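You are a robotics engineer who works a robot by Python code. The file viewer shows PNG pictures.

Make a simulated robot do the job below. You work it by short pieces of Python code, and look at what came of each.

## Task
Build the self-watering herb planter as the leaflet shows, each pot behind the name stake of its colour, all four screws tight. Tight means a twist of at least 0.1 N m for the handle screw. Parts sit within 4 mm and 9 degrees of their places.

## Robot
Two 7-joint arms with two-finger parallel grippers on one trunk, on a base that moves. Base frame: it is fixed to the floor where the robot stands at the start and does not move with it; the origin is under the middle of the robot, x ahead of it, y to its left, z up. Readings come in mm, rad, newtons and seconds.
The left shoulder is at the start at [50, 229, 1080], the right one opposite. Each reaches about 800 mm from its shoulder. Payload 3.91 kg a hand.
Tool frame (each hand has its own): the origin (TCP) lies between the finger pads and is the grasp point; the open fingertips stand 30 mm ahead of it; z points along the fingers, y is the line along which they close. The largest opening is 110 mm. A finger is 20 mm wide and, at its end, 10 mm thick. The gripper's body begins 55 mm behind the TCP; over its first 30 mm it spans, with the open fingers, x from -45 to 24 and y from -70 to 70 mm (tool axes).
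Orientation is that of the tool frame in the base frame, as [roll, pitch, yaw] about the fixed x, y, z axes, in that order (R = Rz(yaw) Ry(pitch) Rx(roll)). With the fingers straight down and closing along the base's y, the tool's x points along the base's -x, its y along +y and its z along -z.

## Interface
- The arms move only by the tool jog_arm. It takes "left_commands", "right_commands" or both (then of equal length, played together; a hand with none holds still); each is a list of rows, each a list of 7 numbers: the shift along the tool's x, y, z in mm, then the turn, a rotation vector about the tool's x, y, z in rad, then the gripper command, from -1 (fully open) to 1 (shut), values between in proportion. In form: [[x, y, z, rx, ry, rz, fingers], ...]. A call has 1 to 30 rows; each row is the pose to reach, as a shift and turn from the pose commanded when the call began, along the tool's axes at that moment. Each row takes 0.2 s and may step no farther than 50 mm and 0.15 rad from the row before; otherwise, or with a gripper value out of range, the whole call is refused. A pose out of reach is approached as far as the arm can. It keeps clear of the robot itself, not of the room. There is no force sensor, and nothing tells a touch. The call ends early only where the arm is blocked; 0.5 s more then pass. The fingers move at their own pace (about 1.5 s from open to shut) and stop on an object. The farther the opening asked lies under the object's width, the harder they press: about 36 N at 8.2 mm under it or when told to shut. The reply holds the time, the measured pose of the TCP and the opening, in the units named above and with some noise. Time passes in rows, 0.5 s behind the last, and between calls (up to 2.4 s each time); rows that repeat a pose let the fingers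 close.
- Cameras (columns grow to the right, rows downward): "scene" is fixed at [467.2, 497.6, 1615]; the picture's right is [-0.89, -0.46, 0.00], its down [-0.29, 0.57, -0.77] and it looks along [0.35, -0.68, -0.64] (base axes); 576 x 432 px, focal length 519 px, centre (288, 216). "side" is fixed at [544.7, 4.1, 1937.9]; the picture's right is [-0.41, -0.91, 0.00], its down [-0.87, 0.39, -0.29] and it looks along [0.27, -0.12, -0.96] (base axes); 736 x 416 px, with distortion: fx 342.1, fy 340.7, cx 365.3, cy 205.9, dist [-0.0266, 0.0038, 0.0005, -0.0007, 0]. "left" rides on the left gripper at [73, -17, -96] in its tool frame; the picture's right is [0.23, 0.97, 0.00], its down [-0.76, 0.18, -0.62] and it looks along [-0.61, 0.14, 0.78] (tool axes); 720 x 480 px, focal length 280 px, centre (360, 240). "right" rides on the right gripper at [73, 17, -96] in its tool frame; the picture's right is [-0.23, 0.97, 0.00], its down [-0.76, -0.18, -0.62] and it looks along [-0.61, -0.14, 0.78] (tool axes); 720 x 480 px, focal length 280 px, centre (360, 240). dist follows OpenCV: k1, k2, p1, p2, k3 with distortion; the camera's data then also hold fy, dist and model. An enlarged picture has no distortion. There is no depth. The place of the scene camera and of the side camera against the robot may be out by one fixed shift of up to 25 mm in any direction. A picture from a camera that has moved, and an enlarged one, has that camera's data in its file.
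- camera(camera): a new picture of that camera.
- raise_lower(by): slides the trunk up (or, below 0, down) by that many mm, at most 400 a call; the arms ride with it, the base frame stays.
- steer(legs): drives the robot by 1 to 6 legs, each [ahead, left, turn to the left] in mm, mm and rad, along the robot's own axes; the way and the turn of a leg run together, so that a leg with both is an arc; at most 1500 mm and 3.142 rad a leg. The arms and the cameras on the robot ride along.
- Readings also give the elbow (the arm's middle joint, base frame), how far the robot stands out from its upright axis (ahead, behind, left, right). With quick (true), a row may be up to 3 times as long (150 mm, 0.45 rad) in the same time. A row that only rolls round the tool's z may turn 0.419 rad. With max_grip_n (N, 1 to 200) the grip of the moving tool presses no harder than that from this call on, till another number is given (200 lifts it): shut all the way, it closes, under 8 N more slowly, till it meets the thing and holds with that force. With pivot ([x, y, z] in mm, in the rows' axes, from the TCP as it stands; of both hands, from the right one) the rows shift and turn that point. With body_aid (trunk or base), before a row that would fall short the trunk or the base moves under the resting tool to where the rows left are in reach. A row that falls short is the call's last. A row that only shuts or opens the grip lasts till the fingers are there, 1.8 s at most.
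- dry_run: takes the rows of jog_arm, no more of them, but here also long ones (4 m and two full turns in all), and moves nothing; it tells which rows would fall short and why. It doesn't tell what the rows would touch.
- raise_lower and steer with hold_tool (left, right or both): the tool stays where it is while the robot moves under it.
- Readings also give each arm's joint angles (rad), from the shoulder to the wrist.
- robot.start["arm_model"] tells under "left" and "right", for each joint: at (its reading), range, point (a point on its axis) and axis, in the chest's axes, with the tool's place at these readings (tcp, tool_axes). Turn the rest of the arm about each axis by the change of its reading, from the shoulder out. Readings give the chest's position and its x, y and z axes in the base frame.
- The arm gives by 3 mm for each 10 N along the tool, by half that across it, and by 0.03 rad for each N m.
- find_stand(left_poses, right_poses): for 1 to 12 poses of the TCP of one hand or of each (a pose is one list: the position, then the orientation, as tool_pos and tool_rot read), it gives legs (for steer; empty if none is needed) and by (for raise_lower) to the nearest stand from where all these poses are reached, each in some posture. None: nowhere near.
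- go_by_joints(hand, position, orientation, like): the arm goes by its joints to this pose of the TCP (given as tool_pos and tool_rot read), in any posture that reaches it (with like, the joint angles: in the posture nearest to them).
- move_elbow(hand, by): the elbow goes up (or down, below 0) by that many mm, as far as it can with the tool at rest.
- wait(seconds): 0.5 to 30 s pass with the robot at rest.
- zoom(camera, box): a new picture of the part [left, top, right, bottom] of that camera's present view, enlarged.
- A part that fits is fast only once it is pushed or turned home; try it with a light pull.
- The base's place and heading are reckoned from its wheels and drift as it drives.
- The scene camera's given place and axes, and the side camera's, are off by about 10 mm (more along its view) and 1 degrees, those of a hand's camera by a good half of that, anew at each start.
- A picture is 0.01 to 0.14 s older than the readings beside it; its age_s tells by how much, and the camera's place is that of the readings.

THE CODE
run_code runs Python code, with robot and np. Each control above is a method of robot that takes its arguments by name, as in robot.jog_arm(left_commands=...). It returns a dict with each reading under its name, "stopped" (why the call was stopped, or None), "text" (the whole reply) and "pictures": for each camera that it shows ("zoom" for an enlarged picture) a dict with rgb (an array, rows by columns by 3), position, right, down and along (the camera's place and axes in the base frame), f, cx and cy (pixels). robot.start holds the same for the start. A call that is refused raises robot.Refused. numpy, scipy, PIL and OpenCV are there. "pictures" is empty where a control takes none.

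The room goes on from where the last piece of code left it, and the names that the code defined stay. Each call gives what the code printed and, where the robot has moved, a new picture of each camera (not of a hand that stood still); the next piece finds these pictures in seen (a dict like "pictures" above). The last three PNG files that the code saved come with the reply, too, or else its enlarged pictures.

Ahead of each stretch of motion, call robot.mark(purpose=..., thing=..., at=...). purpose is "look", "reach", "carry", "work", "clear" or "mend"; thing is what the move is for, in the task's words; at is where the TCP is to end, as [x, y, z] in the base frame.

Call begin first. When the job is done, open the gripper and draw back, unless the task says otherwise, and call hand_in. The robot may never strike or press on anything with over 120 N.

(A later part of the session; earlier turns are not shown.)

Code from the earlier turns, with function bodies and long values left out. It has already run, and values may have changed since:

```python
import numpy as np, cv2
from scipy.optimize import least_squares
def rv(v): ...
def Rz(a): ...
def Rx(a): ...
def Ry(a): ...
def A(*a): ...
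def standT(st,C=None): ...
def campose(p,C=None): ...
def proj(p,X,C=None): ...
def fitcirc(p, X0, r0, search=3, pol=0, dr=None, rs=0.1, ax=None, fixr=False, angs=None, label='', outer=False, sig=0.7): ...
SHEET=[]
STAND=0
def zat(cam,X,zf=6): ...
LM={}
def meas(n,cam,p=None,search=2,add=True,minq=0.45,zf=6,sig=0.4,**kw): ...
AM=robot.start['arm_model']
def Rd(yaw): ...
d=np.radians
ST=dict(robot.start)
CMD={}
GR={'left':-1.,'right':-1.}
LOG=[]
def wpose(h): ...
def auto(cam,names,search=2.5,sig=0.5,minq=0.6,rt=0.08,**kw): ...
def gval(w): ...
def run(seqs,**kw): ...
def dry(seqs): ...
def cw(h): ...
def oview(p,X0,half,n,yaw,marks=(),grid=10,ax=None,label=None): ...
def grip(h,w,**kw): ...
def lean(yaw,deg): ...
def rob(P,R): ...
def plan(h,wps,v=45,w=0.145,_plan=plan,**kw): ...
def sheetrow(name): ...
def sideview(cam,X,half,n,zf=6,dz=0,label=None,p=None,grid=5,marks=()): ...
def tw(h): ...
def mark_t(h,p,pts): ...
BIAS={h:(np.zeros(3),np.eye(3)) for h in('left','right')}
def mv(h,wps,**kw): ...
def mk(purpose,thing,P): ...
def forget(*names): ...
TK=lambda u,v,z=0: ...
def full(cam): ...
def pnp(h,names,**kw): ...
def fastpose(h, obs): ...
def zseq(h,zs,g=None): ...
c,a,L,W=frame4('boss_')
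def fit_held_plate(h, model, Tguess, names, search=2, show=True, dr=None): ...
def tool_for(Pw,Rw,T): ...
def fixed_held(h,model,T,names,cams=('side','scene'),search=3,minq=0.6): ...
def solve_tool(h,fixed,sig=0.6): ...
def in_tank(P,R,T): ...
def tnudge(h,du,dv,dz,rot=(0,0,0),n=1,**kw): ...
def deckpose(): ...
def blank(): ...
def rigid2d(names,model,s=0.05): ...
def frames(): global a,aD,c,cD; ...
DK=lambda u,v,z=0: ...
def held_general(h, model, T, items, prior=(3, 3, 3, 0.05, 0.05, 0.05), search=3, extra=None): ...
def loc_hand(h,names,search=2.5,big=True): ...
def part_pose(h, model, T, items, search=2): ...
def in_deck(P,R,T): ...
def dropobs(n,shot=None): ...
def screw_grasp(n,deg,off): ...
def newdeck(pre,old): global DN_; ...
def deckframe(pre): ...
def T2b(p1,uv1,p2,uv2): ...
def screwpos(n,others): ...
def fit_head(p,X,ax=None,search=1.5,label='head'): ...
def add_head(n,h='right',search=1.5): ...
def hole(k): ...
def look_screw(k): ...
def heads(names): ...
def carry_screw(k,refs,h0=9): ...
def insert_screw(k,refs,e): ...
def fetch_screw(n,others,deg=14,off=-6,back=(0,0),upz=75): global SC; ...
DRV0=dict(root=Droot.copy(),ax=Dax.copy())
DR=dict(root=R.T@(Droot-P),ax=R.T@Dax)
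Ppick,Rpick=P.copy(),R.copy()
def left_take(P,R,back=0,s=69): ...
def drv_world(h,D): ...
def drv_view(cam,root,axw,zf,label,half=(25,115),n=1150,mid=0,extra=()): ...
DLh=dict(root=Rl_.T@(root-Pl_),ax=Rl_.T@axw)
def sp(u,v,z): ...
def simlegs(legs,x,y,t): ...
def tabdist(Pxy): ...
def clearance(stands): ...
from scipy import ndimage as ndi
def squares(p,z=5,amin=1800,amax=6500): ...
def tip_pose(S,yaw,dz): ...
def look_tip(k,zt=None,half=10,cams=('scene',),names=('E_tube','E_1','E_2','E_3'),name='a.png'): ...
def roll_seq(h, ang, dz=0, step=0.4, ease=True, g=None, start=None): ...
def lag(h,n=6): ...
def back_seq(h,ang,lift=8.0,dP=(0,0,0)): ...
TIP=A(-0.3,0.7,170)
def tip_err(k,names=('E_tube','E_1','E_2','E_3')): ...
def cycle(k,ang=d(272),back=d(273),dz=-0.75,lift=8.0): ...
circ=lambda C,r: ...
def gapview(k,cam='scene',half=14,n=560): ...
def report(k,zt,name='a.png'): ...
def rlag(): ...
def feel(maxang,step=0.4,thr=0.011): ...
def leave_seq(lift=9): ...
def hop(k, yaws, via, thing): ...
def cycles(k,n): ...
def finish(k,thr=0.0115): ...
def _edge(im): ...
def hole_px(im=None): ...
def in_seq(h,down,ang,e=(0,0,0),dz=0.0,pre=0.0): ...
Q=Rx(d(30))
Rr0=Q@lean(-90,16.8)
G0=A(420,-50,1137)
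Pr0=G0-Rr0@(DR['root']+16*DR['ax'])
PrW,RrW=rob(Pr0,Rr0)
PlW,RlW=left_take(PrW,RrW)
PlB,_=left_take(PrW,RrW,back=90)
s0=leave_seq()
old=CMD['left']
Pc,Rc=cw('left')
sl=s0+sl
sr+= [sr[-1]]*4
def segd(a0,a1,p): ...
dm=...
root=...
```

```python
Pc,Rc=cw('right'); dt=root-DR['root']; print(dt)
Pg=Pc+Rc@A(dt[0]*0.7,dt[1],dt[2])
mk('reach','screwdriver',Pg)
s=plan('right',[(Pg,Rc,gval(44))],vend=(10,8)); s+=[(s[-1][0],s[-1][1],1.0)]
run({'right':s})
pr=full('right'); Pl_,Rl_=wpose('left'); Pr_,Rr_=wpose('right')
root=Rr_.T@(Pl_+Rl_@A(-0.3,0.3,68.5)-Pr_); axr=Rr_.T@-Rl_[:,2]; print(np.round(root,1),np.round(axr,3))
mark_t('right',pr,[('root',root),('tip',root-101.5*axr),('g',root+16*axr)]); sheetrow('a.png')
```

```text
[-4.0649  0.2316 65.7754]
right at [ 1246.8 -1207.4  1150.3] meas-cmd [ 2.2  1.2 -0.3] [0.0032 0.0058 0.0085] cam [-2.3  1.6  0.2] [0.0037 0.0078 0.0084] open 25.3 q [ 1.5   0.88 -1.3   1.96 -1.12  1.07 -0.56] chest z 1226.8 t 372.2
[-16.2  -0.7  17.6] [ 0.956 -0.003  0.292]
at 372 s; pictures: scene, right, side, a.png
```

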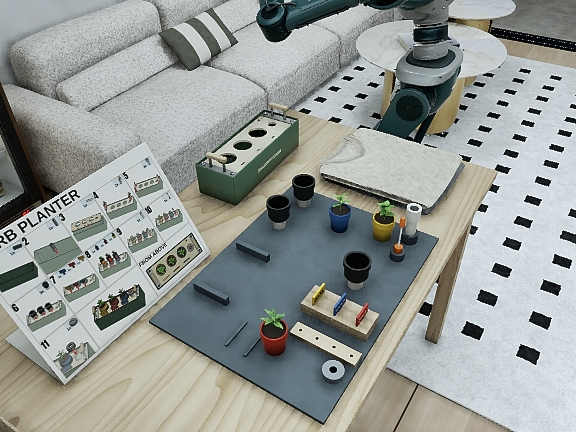

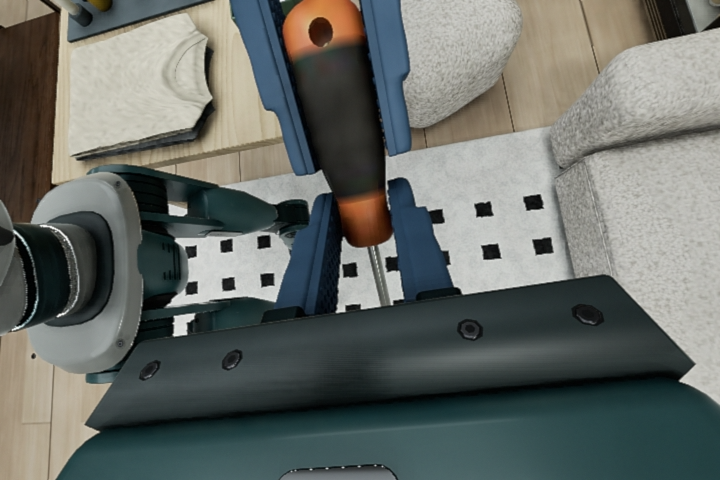

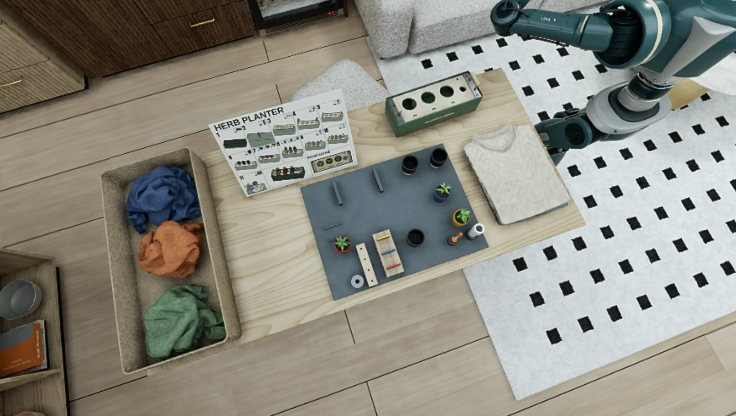

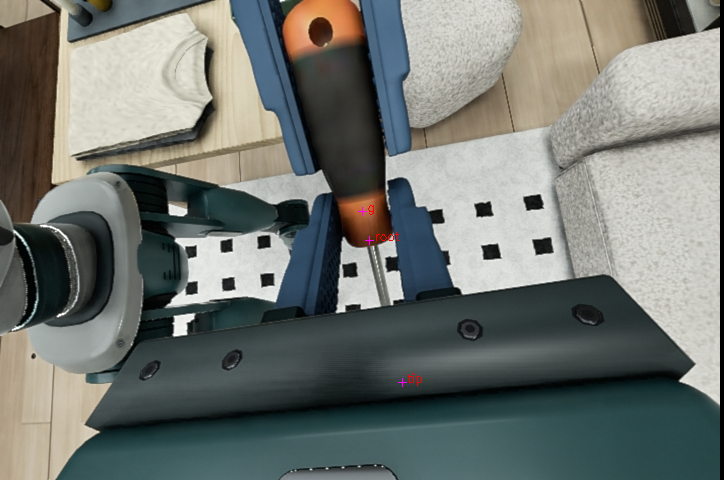

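```python
DRr=dict(root=root.copy(),ax=axr.copy())
CUP={'A':A(925.4,-339.6,845.3),'B':A(908.6,-444.0,845.3),'C':A(682.2,-238.0,845.3)}
BIAS['left']=(A(-1.2,-0.3,-1.6),rv(A(0.0,0.002,0)))
def bw(h,wps):
    b,Rb_=BIAS[h]; return [(np.asarray(w_[0],float)-b,None if w_[1] is None else Rb_.T@w_[1])+tuple(w_[2:]) for w_ in wps]
Pc,Rc=cw('left')
mk('clear','screwdriver',Pc-Rc[:,2]*95)
grip('left',50)
R42=Rd(d(42)); Pg=CUP['A']+A(0,0,18.5)
wps=[(Pc-Rc[:,2]*110,Rc,gval(80)),(A(1120,-720,1120),Rd(d(-40))),(Pg+A(0,0,62),R42),(Pg+A(0,0,32),R42)]
s=plan('left',wps[:2]+bw('left',wps[2:]),vend=(15,10))
if dry({'left':s}):
    mk('reach','net cup',Pg); run({'left':s})
    pl=full('left'); oview(pl,CUP['A'],45,560,0,grid=10,marks=[CUP['A'],circ(CUP['A'],29.5),tw('left')[0]*A(1,1,0)+A(0,0,845.3)]); sheetrow('a.png')
```

```text
left at [ 1247.2 -1144.9  1161.9] meas-cmd [-0.8  0.6 -1.5] [-0.0019 -0.0026 -0.0011] cam [-0.4 -1.8 -0.9] [ 0.0005 -0.0013 -0.0002] open 50.5 q [ 1.08  0.6  -0.86  1.95  1.73 -1.12 -0.42] chest z 1226.8 t 373.0
dry: every row is in reach
left at [ 925.6 -338.3  896.1] meas-cmd [-1.   1.  -1.3] [-0.0021  0.0031 -0.0019] cam [-0.7 -1.7 -3. ] [-0.0046  0.0038 -0.0041] open 79.5 q [ 1.34  1.87 -2.19  0.87  2.24 -1.02 -0.43] chest z 1225.7 t 378.8
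at 379 s; pictures: scene, left, side, a.png
```

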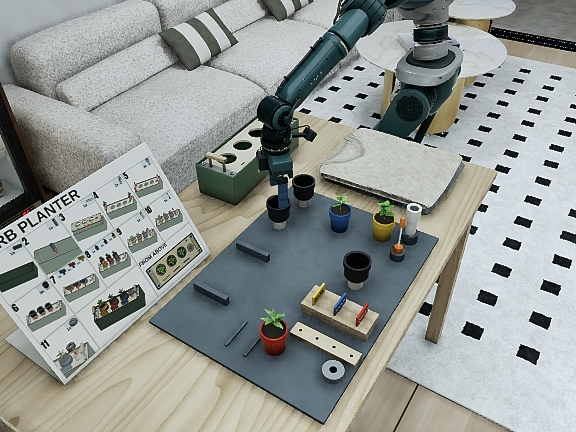

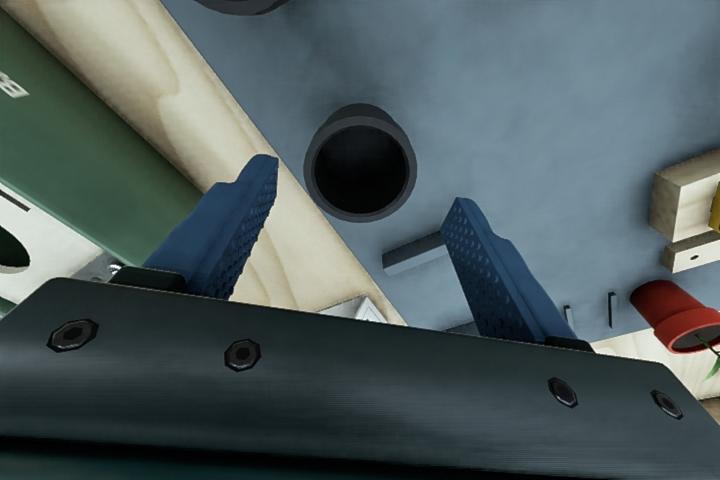

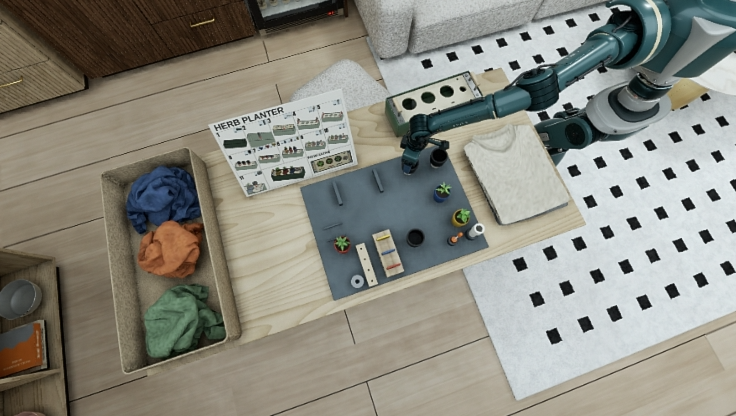

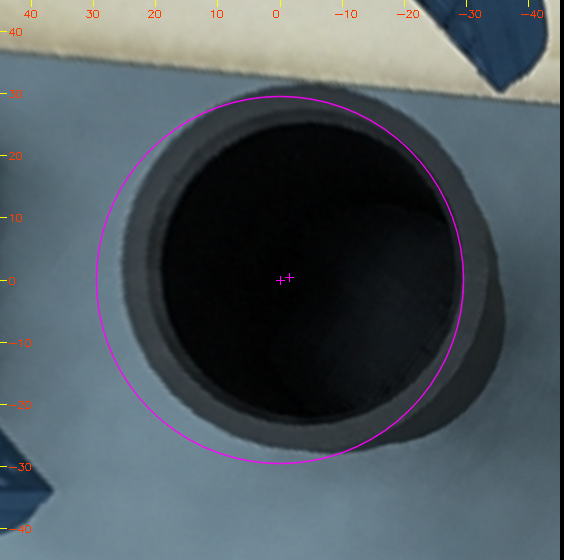

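```python
def rimfit(h,X,r,search=4,far=True,span=115,zf=None,pol=0,label='rim'):
    p=full(h); o_,R_=campose(p); dist=(X-o_)@R_[:,2]
    zf=zf or float(np.clip(200/((r+search+3)/dist*280),1.0,6)); z=zat(h,X,zf) if zf>1.3 else p
    az=np.arctan2(X[1]-o_[1],X[0]-o_[0]); angs=az+np.radians(np.linspace(-span,span,60)) if far else None
    f=fitcirc(z,X,r,search=search,pol=pol,angs=angs,label=label,rs=0.04); P_,Rt_=tw(h)
    ct=Rt_.T@(f['c']-P_); print(label,'c',np.round(f['c'],1),'r',round(f['r'],2),'q',round(f['q'],2),'tool',np.round(ct,2)); return f,ct
f,ct=rimfit('left',CUP['A']+A(2.2,-4,0),29.5,search=2)
sheetrow('a.png')
```

```text
rim c [ 929.3 -344.2  845.3] r 28.3 q 1.0 tool [-0.69 -4.51 49.09]
at 379 s; pictures: a.png
```

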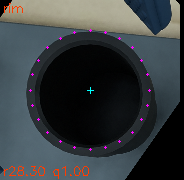

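```python
def down_grip(h,dP,gpre,n=None,gend=1.0):
    # glide by dP (world), sideways part first, the fingers narrowing to gpre on the way; then shut
    P,R=CMD[h]; dP=standT(STAND)[0].T@np.asarray(dP,float); n=n or max(3,int(np.ceil(abs(dP[2])/11))+1)
    fz=0.5-0.5*np.cos(np.pi*np.arange(1,n+1)/n); fx=np.minimum(1,fz*2.2)
    s=[(P+A(dP[0]*b_,dP[1]*b_,dP[2]*a_),R,gval(gpre)) for a_,b_ in zip(fz,fx)]
    return s+[(s[-1][0],R,gend)]
run({'left':down_grip('left',A(2.0,-2.7,-31.5),70)})
pl=full('left'); P_,R_=tw('left'); Xc=P_*A(1,1,0)+A(0,0,845.3)
oview(pl,Xc,45,560,0,grid=10,marks=[Xc,circ(Xc,29.4)])
sideview('scene',CUP['A']-A(0,0,14),(45,45),560,label='scene',marks=[P_+R_@A(0,0,30)])
sheetrow('a.png'); print(P_)
```

```text
left at [ 928.2 -342.4  865.5] meas-cmd [-0.4 -0.4 -0.4] [-0.0028  0.001  -0.0049] cam [ 0.1 -2.7 -1.3] [-0.0027  0.0003 -0.0034] open 58.3 q [ 1.47  1.82 -2.42  0.83  2.35 -0.96 -0.47] chest z 1225.7 t 381.4
[ 928.7008 -344.6952  864.649 ]
at 381 s; pictures: scene, left, side, a.png
```

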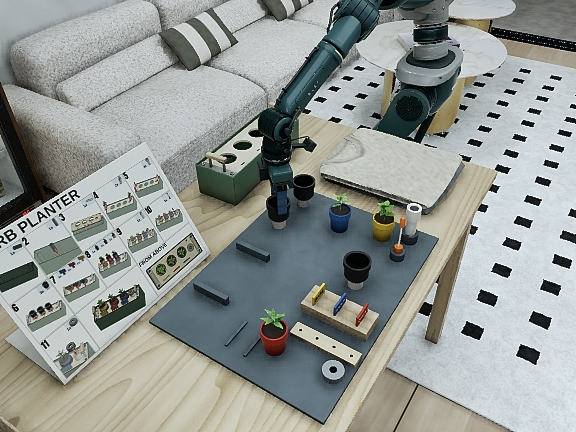

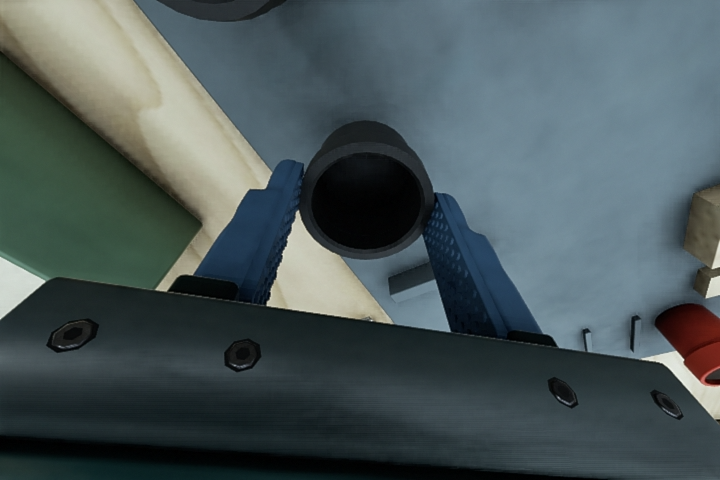

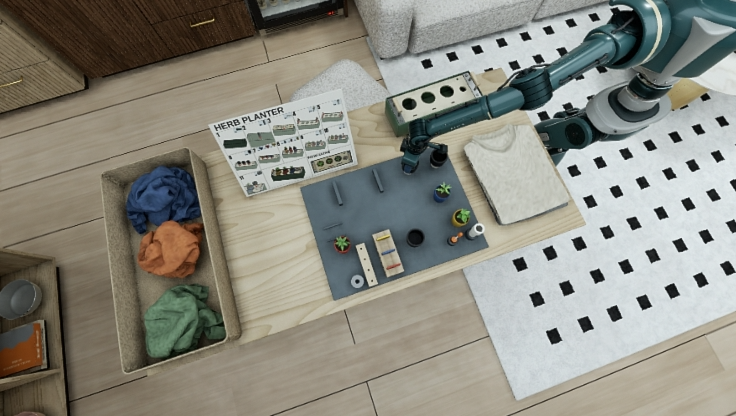

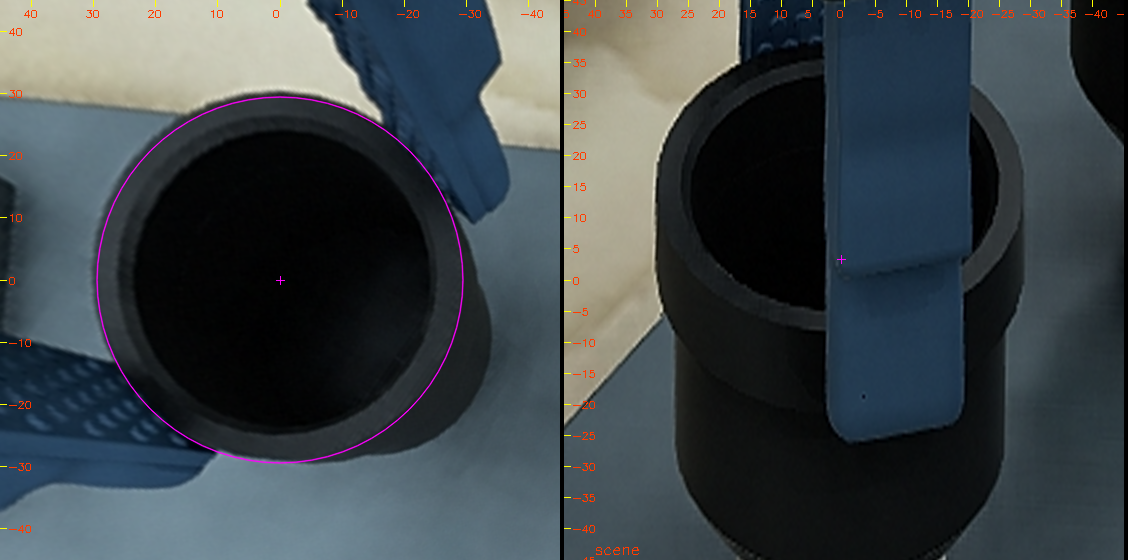

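```python
frames(); cD,aD=deckframe('E_'); print({n:np.round(LM[n],1) for n in ('E_1','E_2','E_3','E_tube')})
E=LM['E_1']; Pc,Rc=cw('left')
Ph=E+A(0,0,95.6-18)
BIAS['left']=(A(-1.5,0.3,-1.4),rv(A(-0.002,0.002,0)))
wps=[(Pc+A(0,0,50),Rc),(A(1010,-425,978),R42),(E+A(0,0,128),R42),(Ph,R42)]
s=plan('left',wps[:1]+bw('left',wps[1:]),vend=(15,10),blend=30)
if dry({'left':s}):
    mk('carry','net cup',E+A(0,0,33.3)); run({'left':s})
    full('left'); o=auto('left',['E_2','E_3'],search=3); P_,R_=fastpose('left',o); SHEET.clear()
    print('tcp-hole',np.round(P_-E,2),'bottom',np.round(P_+R_@A(0,0,95.6)-E,2))
    sideview('scene',E+A(0,0,20),(50,45),500,label='scene',marks=[E,circ(E,27),P_+R_@A(0,0,95.6)])
    sideview('side',E+A(0,0,20),(50,45),500,label='side',marks=[E,circ(E,27),P_+R_@A(0,0,95.6)])
    sheetrow('a.png')
```

```text
{'E_1': array([1137. , -440.5,  849.5]), 'E_2': array([1133. , -516.4,  849.5]), 'E_3': array([1129. , -592.3,  849.5]), 'E_tube': array([1113.9, -651.6,  849.5])}
dry: every row is in reach
left at [1139.6 -441.6  926. ] meas-cmd [ 1.1 -0.8 -2.4] [-0.0062  0.0025 -0.0049] cam [ 1.3 -1.  -2.8] [-0.0058  0.0034 -0.0026] open 58.3 q [ 0.94  1.69 -1.43  1.22  1.82 -1.14  0.27] chest z 1225.6 t 384.2
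left ok: {}
tcp-hole [ 2.75 -1.27 76.19] bottom [  2.61  -1.62 -19.41]
at 384 s; pictures: scene, left, side, a.png
```

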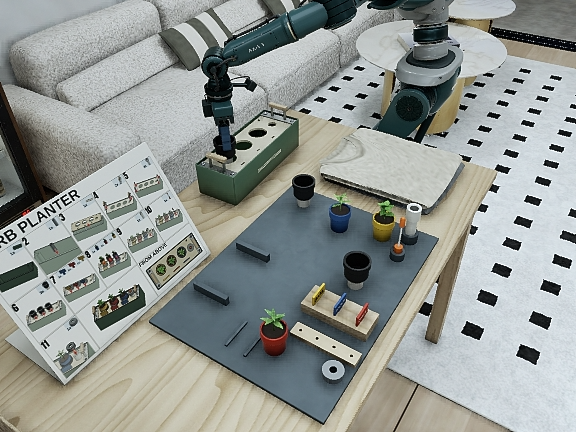

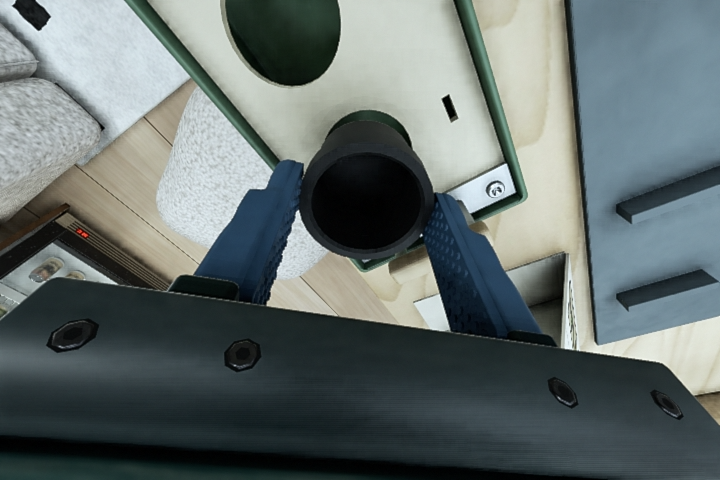

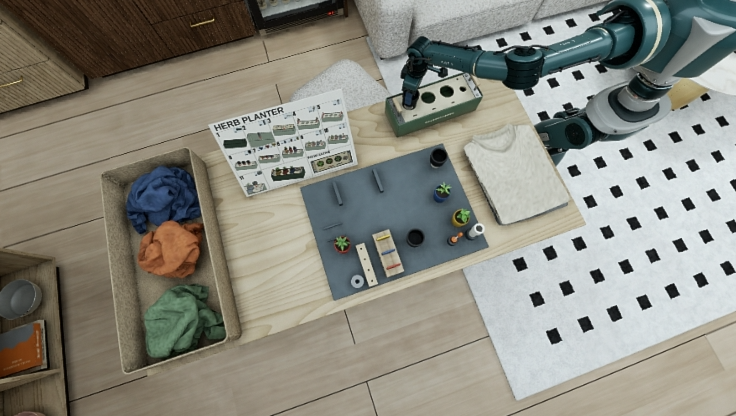

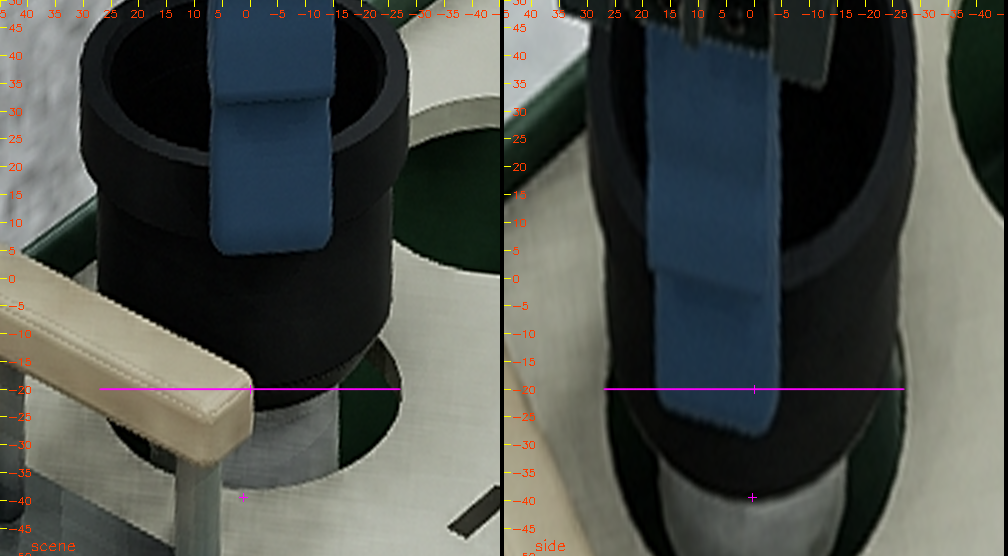

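```python
def arcfit(h,X,r,search=4,zf=2.5,excl=None,pol=0,label='arc',margin=4):
    # fits a circle of known radius on its visible arcs; returns the centre in this shot's world
    z=zat(h,X,zf); th=np.linspace(0,2*np.pi,120,endpoint=False); H_,W_=z['rgb'].shape[:2]
    g=cv2.GaussianBlur(z['rgb'].astype(np.float32).mean(2),(0,0),1.0); c_=np.array(X,float)
    for it,sr in enumerate((search,1.5,0.8)):
        rr=np.linspace(-sr-0.6,sr+0.6,61); pts=[]; ws=[]
        for t in th:
            if excl is not None and excl(t): continue
            u=A(np.cos(t),np.sin(t),0); q=np.array(proj(z,c_+(r+rr)[:,None]*u))
            if q.min()<margin or q[:,0].max()>W_-margin or q[:,1].max()>H_-margin: continue
            v=ndi.map_coordinates(g,[q[:,1]-0.5,q[:,0]-0.5],order=1); dv=ndi.gaussian_filter1d(np.gradient(v),1.5)/(rr[1]-rr[0])
            dv=np.abs(dv) if pol==0 else dv*pol; j=dv[2:-2].argmax()+2
            if dv[j]>4: pts.append(c_[:2]+(r+rr[j])*u[:2]); ws.append(dv[j])
        pts=np.array(pts)
        s_=least_squares(lambda x:np.linalg.norm(pts-x,axis=1)-r,c_[:2],loss='cauchy',f_scale=0.3); c_[:2]=s_.x
    inl=np.abs(s_.fun)<0.35
    oview(z,c_,r+8,300,0,grid=0,marks=[c_]+[np.r_[p_,c_[2]] for p_ in pts[inl][::4]],label='%s n%d'%(label,inl.sum()))
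    return c_,inl.sum()
c2,n_=arcfit('left',LM['E_2'],27,search=5,pol=1); sheetrow('a.png')
P_,R_=tw('left'); dE=c2-LM['E_2']; print(dE,n_,'tcp-hole',P_-dE-E,'body',P_+R_@A(0.3,0,55)-dE-E)
```

```text
[-0.1812 -0.2937  0.    ] 38 tcp-hole [ 2.9323 -0.972  76.1912] body [ 2.6256 -1.3759 21.1927]
at 384 s; pictures: a.png
```

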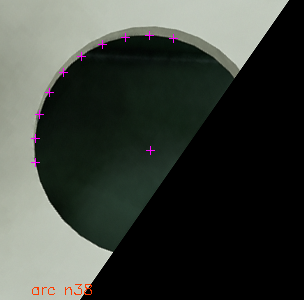

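```python
def glide(h,dP,n=None,step=9.0,lead=2.5,g=None,dR=None):
    P,R=CMD[h]; Rs=standT(STAND)[0]; dP=Rs.T@np.asarray(dP,float); n=n or max(2,int(np.ceil(abs(dP[2])/step))+1)
    fz=0.5-0.5*np.cos(np.pi*np.arange(1,n+1)/n); fx=np.minimum(1,np.arange(1,n+1)/n*lead); dR=np.zeros(3) if dR is None else Rs.T@np.asarray(dR,float)
    return [(P+A(dP[0]*b_,dP[1]*b_,dP[2]*a_),rv(dR*b_)@R,GR[h] if g is None else g) for a_,b_ in zip(fz,fx)]
run({'left':glide('left',A(-2.5,1.2,-44.0),lead=4)})
P_,R_=tw('left'); print(P_-E)
sideview('scene',E+A(0,0,10),(35,45),600,label='scene',marks=[E,E+A(0,0,14)])
sideview('side',E+A(0,0,10),(35,45),600,label='side',marks=[E,E+A(0,0,14)])
sheetrow('a.png')
```

```text
left at [1136.8 -440.7  882.9] meas-cmd [ 0.7 -1.1 -1.5] [-0.0069  0.0018 -0.0049] cam [ 0.3 -0.8 -1.5] [-0.0061  0.0006 -0.0042] open 58.3 q [ 0.88  1.62 -1.5   1.15  1.89 -1.03  0.22] chest z 1225.7 t 385.7
[-0.6539  0.0915 33.4919]
at 386 s; pictures: scene, left, side, a.png
```

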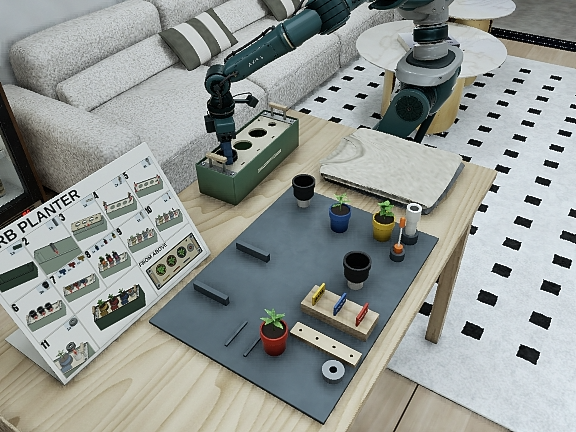

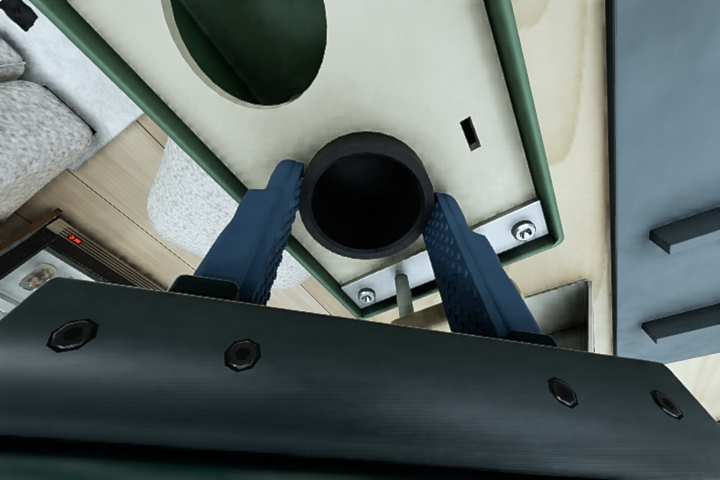

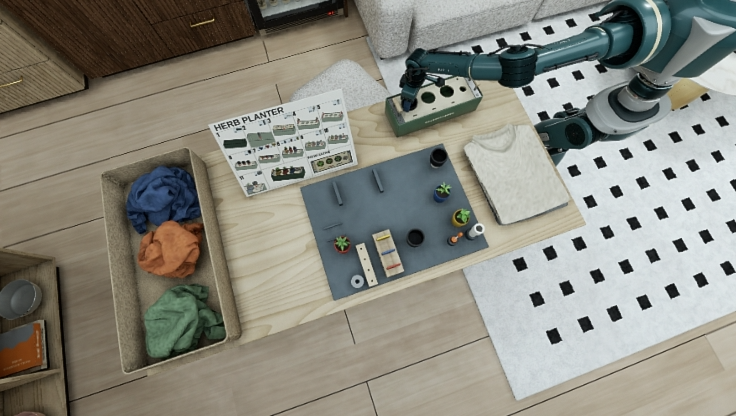

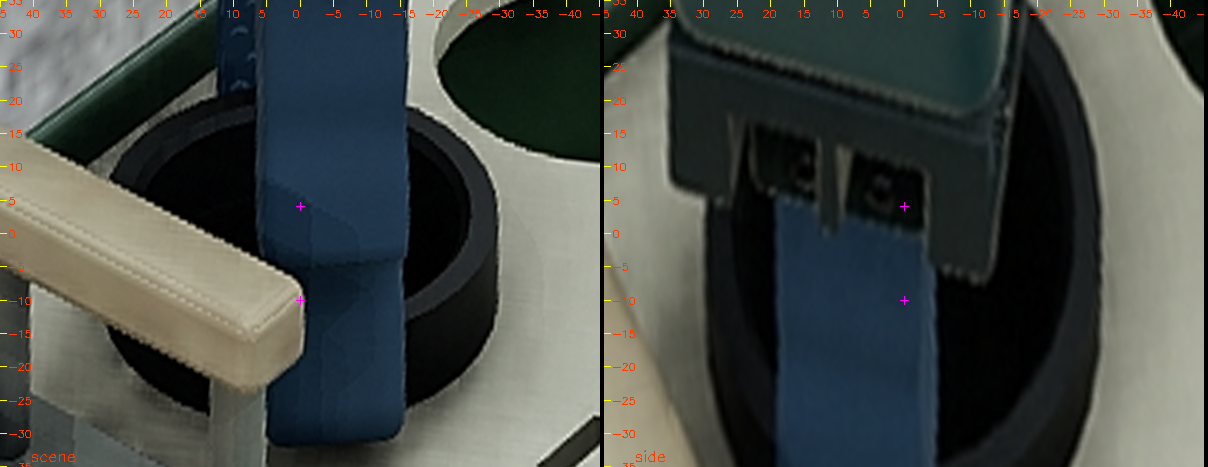

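```python
def seatview(X,r,h,cam='scene',half=None,n=640,label=''):
    half=half or r+12
    z=zat(cam,X,6); oview(z,X,half,n,a,grid=5,marks=[X,circ(X,r)],label=label+' base plane'); 
    oview(z,X+A(0,0,h),half,n,a,grid=5,marks=[X+A(0,0,h),circ(X+A(0,0,h),r)],label=label+' top plane +%g'%h)
seatview(E,29.4,14,label='cup')
z=zat('scene',LM['E_2'],6); oview(z,LM['E_2'],41.4,640,a,grid=5,marks=[circ(LM['E_2'],27)],label='E2')
sheetrow('a.png')
```

```text
at 386 s; pictures: a.png
```

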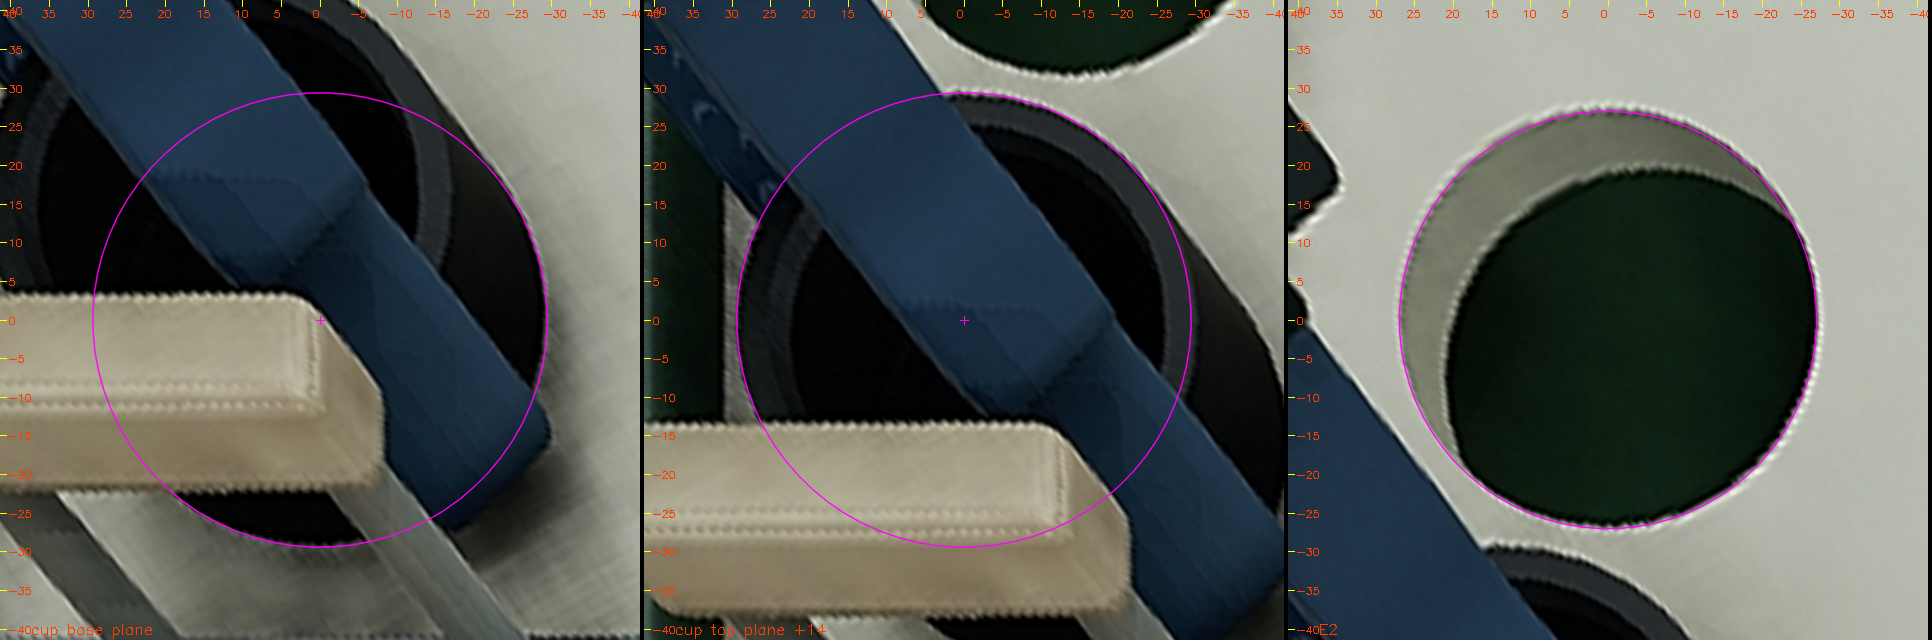

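```python
Pc,Rc=cw('left'); mk('clear','net cup',Pc+A(0,0,60))
grip('left',68)
Pg=CUP['B']+A(0,0,19)+A(2,-2,0)
wps=[(Pc+A(0,0,52),Rc,gval(68)),(A(1020,-443,945),R42,gval(78)),(Pg+A(0,0,62),R42),(Pg+A(0,0,30),R42)]
s=plan('left',wps[:1]+bw('left',wps[1:]),vend=(15,10),blend=25)
if dry({'left':s}):
    mk('reach','net cup',Pg); run({'left':s})
    full('left'); c2,n_=arcfit('left',CUP['B']+A(2,-3,0),29.4,search=5,zf=2,pol=1); sheetrow('a.png')
    P_,R_=tw('left'); print(c2,n_,'cup-tcp',c2-P_)
```

```text
left at [1135.3 -439.5  882.5] meas-cmd [-0.8  0.1 -1.9] [-0.0017  0.0053  0.0011] cam [-0.8 -1.1 -0.9] [-0.0003  0.0062  0.0006] open 68.3 q [ 0.88  1.62 -1.5   1.16  1.88 -1.02  0.24] chest z 1225.6 t 386.4
dry: every row is in reach
left at [ 909.9 -446.8  894.4] meas-cmd [-2.2 -0.5 -1.3] [-0.0025  0.0046  0.0011] cam [-1.4 -0.9 -2.7] [-0.001   0.0051  0.0007] open 78.2 q [ 1.09  2.16 -1.99  1.54  1.96 -0.79 -0.05] chest z 1226.0 t 388.7
[ 911.0971 -446.7402  845.3   ] 86 cup-tcp [  0.4045   0.41   -47.7009]
at 389 s; pictures: scene, left, side, a.png
```

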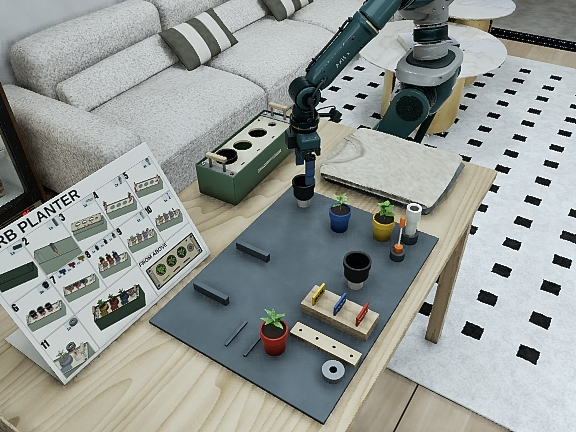

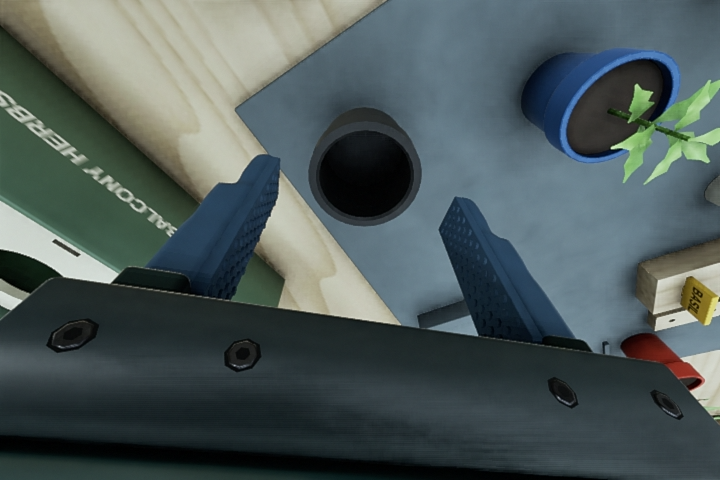

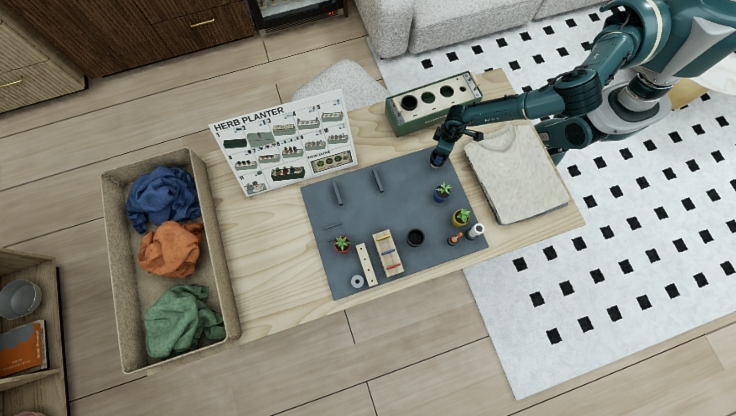

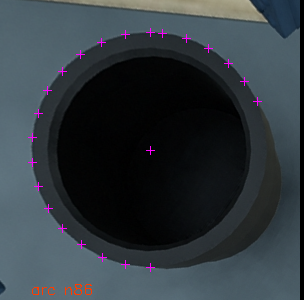

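```python
run({'left':down_grip('left',A(0.4,0.4,-29.8),70)})
full('left'); P_,R_=tw('left'); c2,n_=arcfit('left',P_*A(1,1,0)+A(0,0,845.3),29.4,search=3,zf=1.8,pol=1,excl=lambda t:abs(np.cos(t-d(132)))>0.85); SHEET.clear()
ct=R_.T@(c2-P_); print('cup in tool',ct,n_,ST['left_opening'])
if 57<ST['left_opening']<60:
    E=LM['E_2']; Pc,Rc=cw('left'); BIAS['left']=(A(0.3,-0.8,-1.8),rv(A(-0.005,0.002,-0.003)))
    Ph=E+A(0,0,95.6-18)
    wps=[(Pc+A(0,0,50),Rc),(A(1005,-495,978),R42),(E+A(0,0,128),R42),(Ph,R42)]
    s=plan('left',wps[:1]+bw('left',wps[1:]),vend=(15,10),blend=30)
    if dry({'left':s}):
        mk('carry','net cup',E+A(0,0,33.3)); run({'left':s})
        full('left'); c3,n_=arcfit('left',LM['E_3'],27,search=5,pol=1)
        P_,R_=tw('left'); dE=c3-LM['E_3']; err=P_+R_@A(ct[0],ct[1],55)-dE-E; print(dE,n_,'tcp-hole',P_-dE-E,'body',err)
        sideview('scene',E+A(0,0,20),(50,45),500,label='scene',marks=[E,circ(E,27)])
        sheetrow('a.png')
```

```text
left at [ 910.7 -445.9  864.7] meas-cmd [-1.8  0.  -1.2] [-0.0025  0.0046  0.0011] cam [-1.7 -1.6 -0.7] [-0.0019  0.0046  0.0021] open 58.5 q [ 1.14  2.09 -2.1   1.49  1.98 -0.72 -0.06] chest z 1226.0 t 390.7
cup in tool [-0.6663  0.1234 19.8617] 42 58.5
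dry: every row is in reach
left at [1130.2 -513.9  926.8] meas-cmd [-2.5  1.7 -2. ] [-0.0014  0.0001  0.0001] cam [-1.1  1.2 -1.5] [-0.0028  0.0006 -0.0018] open 58.5 q [ 0.78  1.81 -1.33  1.59  1.75 -1.03  0.55] chest z 1226.0 t 393.3
[ 0.3819 -0.5207  0.    ] 37 tcp-hole [-1.8216  2.4973 77.8915] body [-1.3357  3.1553 22.8934]
at 393 s; pictures: scene, left, side, a.png
```

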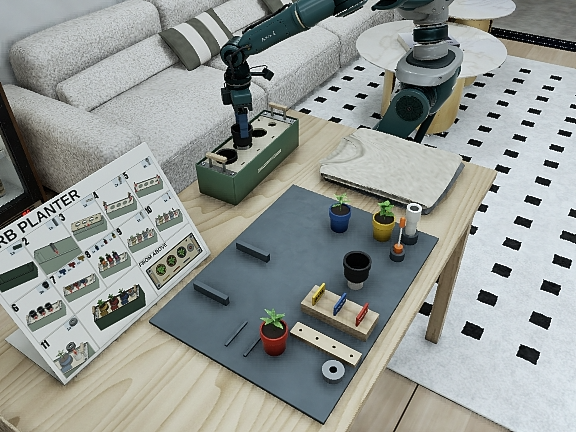

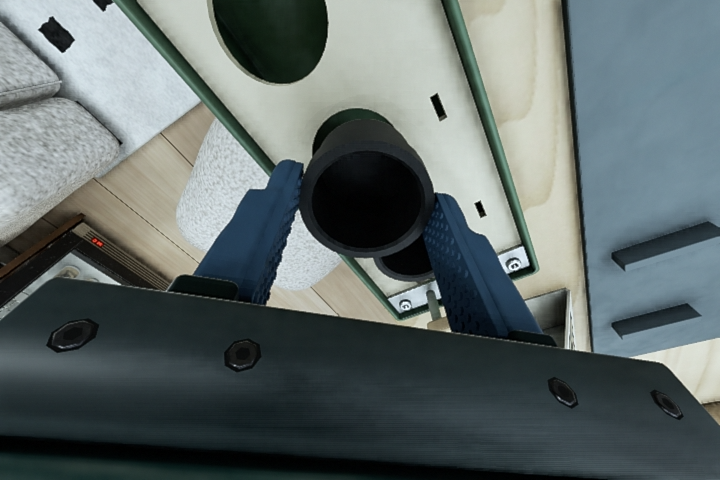

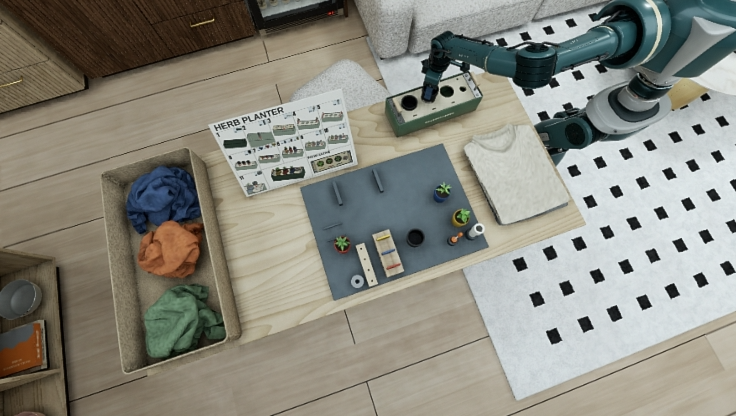

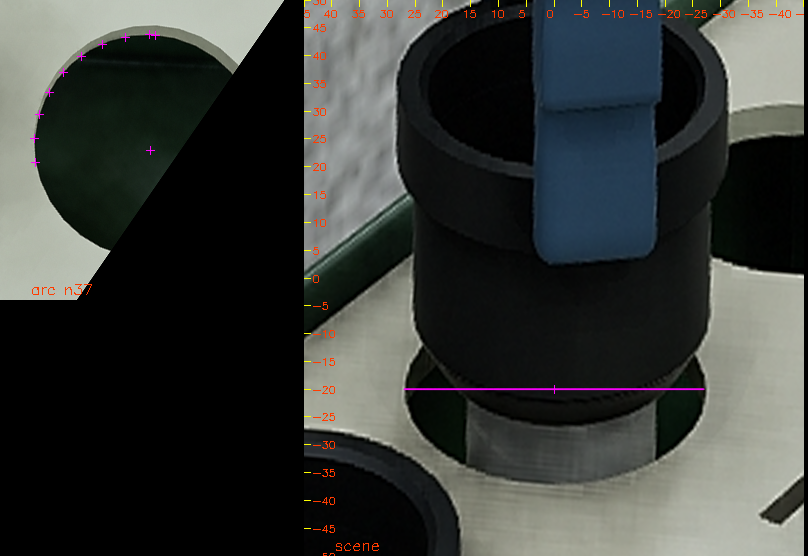

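```python
f=meas('E_3','left',search=4,add=False,zf=2,fixr=True); print(f['c']-LM['E_3'],f['q'],f['r'])
dE=f['c']-LM['E_3']; err=P_+R_@A(ct[0],ct[1],55)-dE-E; print('body',err)
sideview('side',E+A(0,0,20),(50,45),500,label='side',marks=[E,circ(E,27)])
sheetrow('a.png')
```

```text
[ 2.3922 -0.5325  0.    ] 0.5416666666666666 27
body [-3.346   3.1671 22.8934]
at 393 s; pictures: a.png
```

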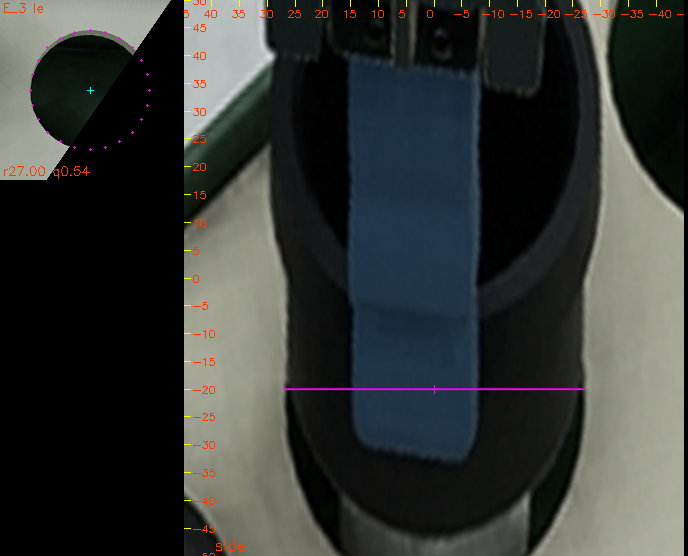

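```python
run({'left':glide('left',A(3.2,-2.9,-44.8),lead=4)})
P_,R_=tw('left'); print(P_-E)
seatview(E,29.4,14,label='cup'); sheetrow('a.png')
```

```text
left at [1133.9 -518.3  883.6] meas-cmd [-2.   0.2 -0.4] [ 0.0013 -0.0042  0.0001] cam [-1.8  0.7 -1.5] [ 0.0005 -0.0012 -0.0011] open 58.5 q [ 0.73  1.73 -1.39  1.54  1.73 -0.93  0.56] chest z 1225.9 t 394.9
[ 1.118  -1.4296 33.0764]
at 395 s; pictures: scene, left, side, a.png
```

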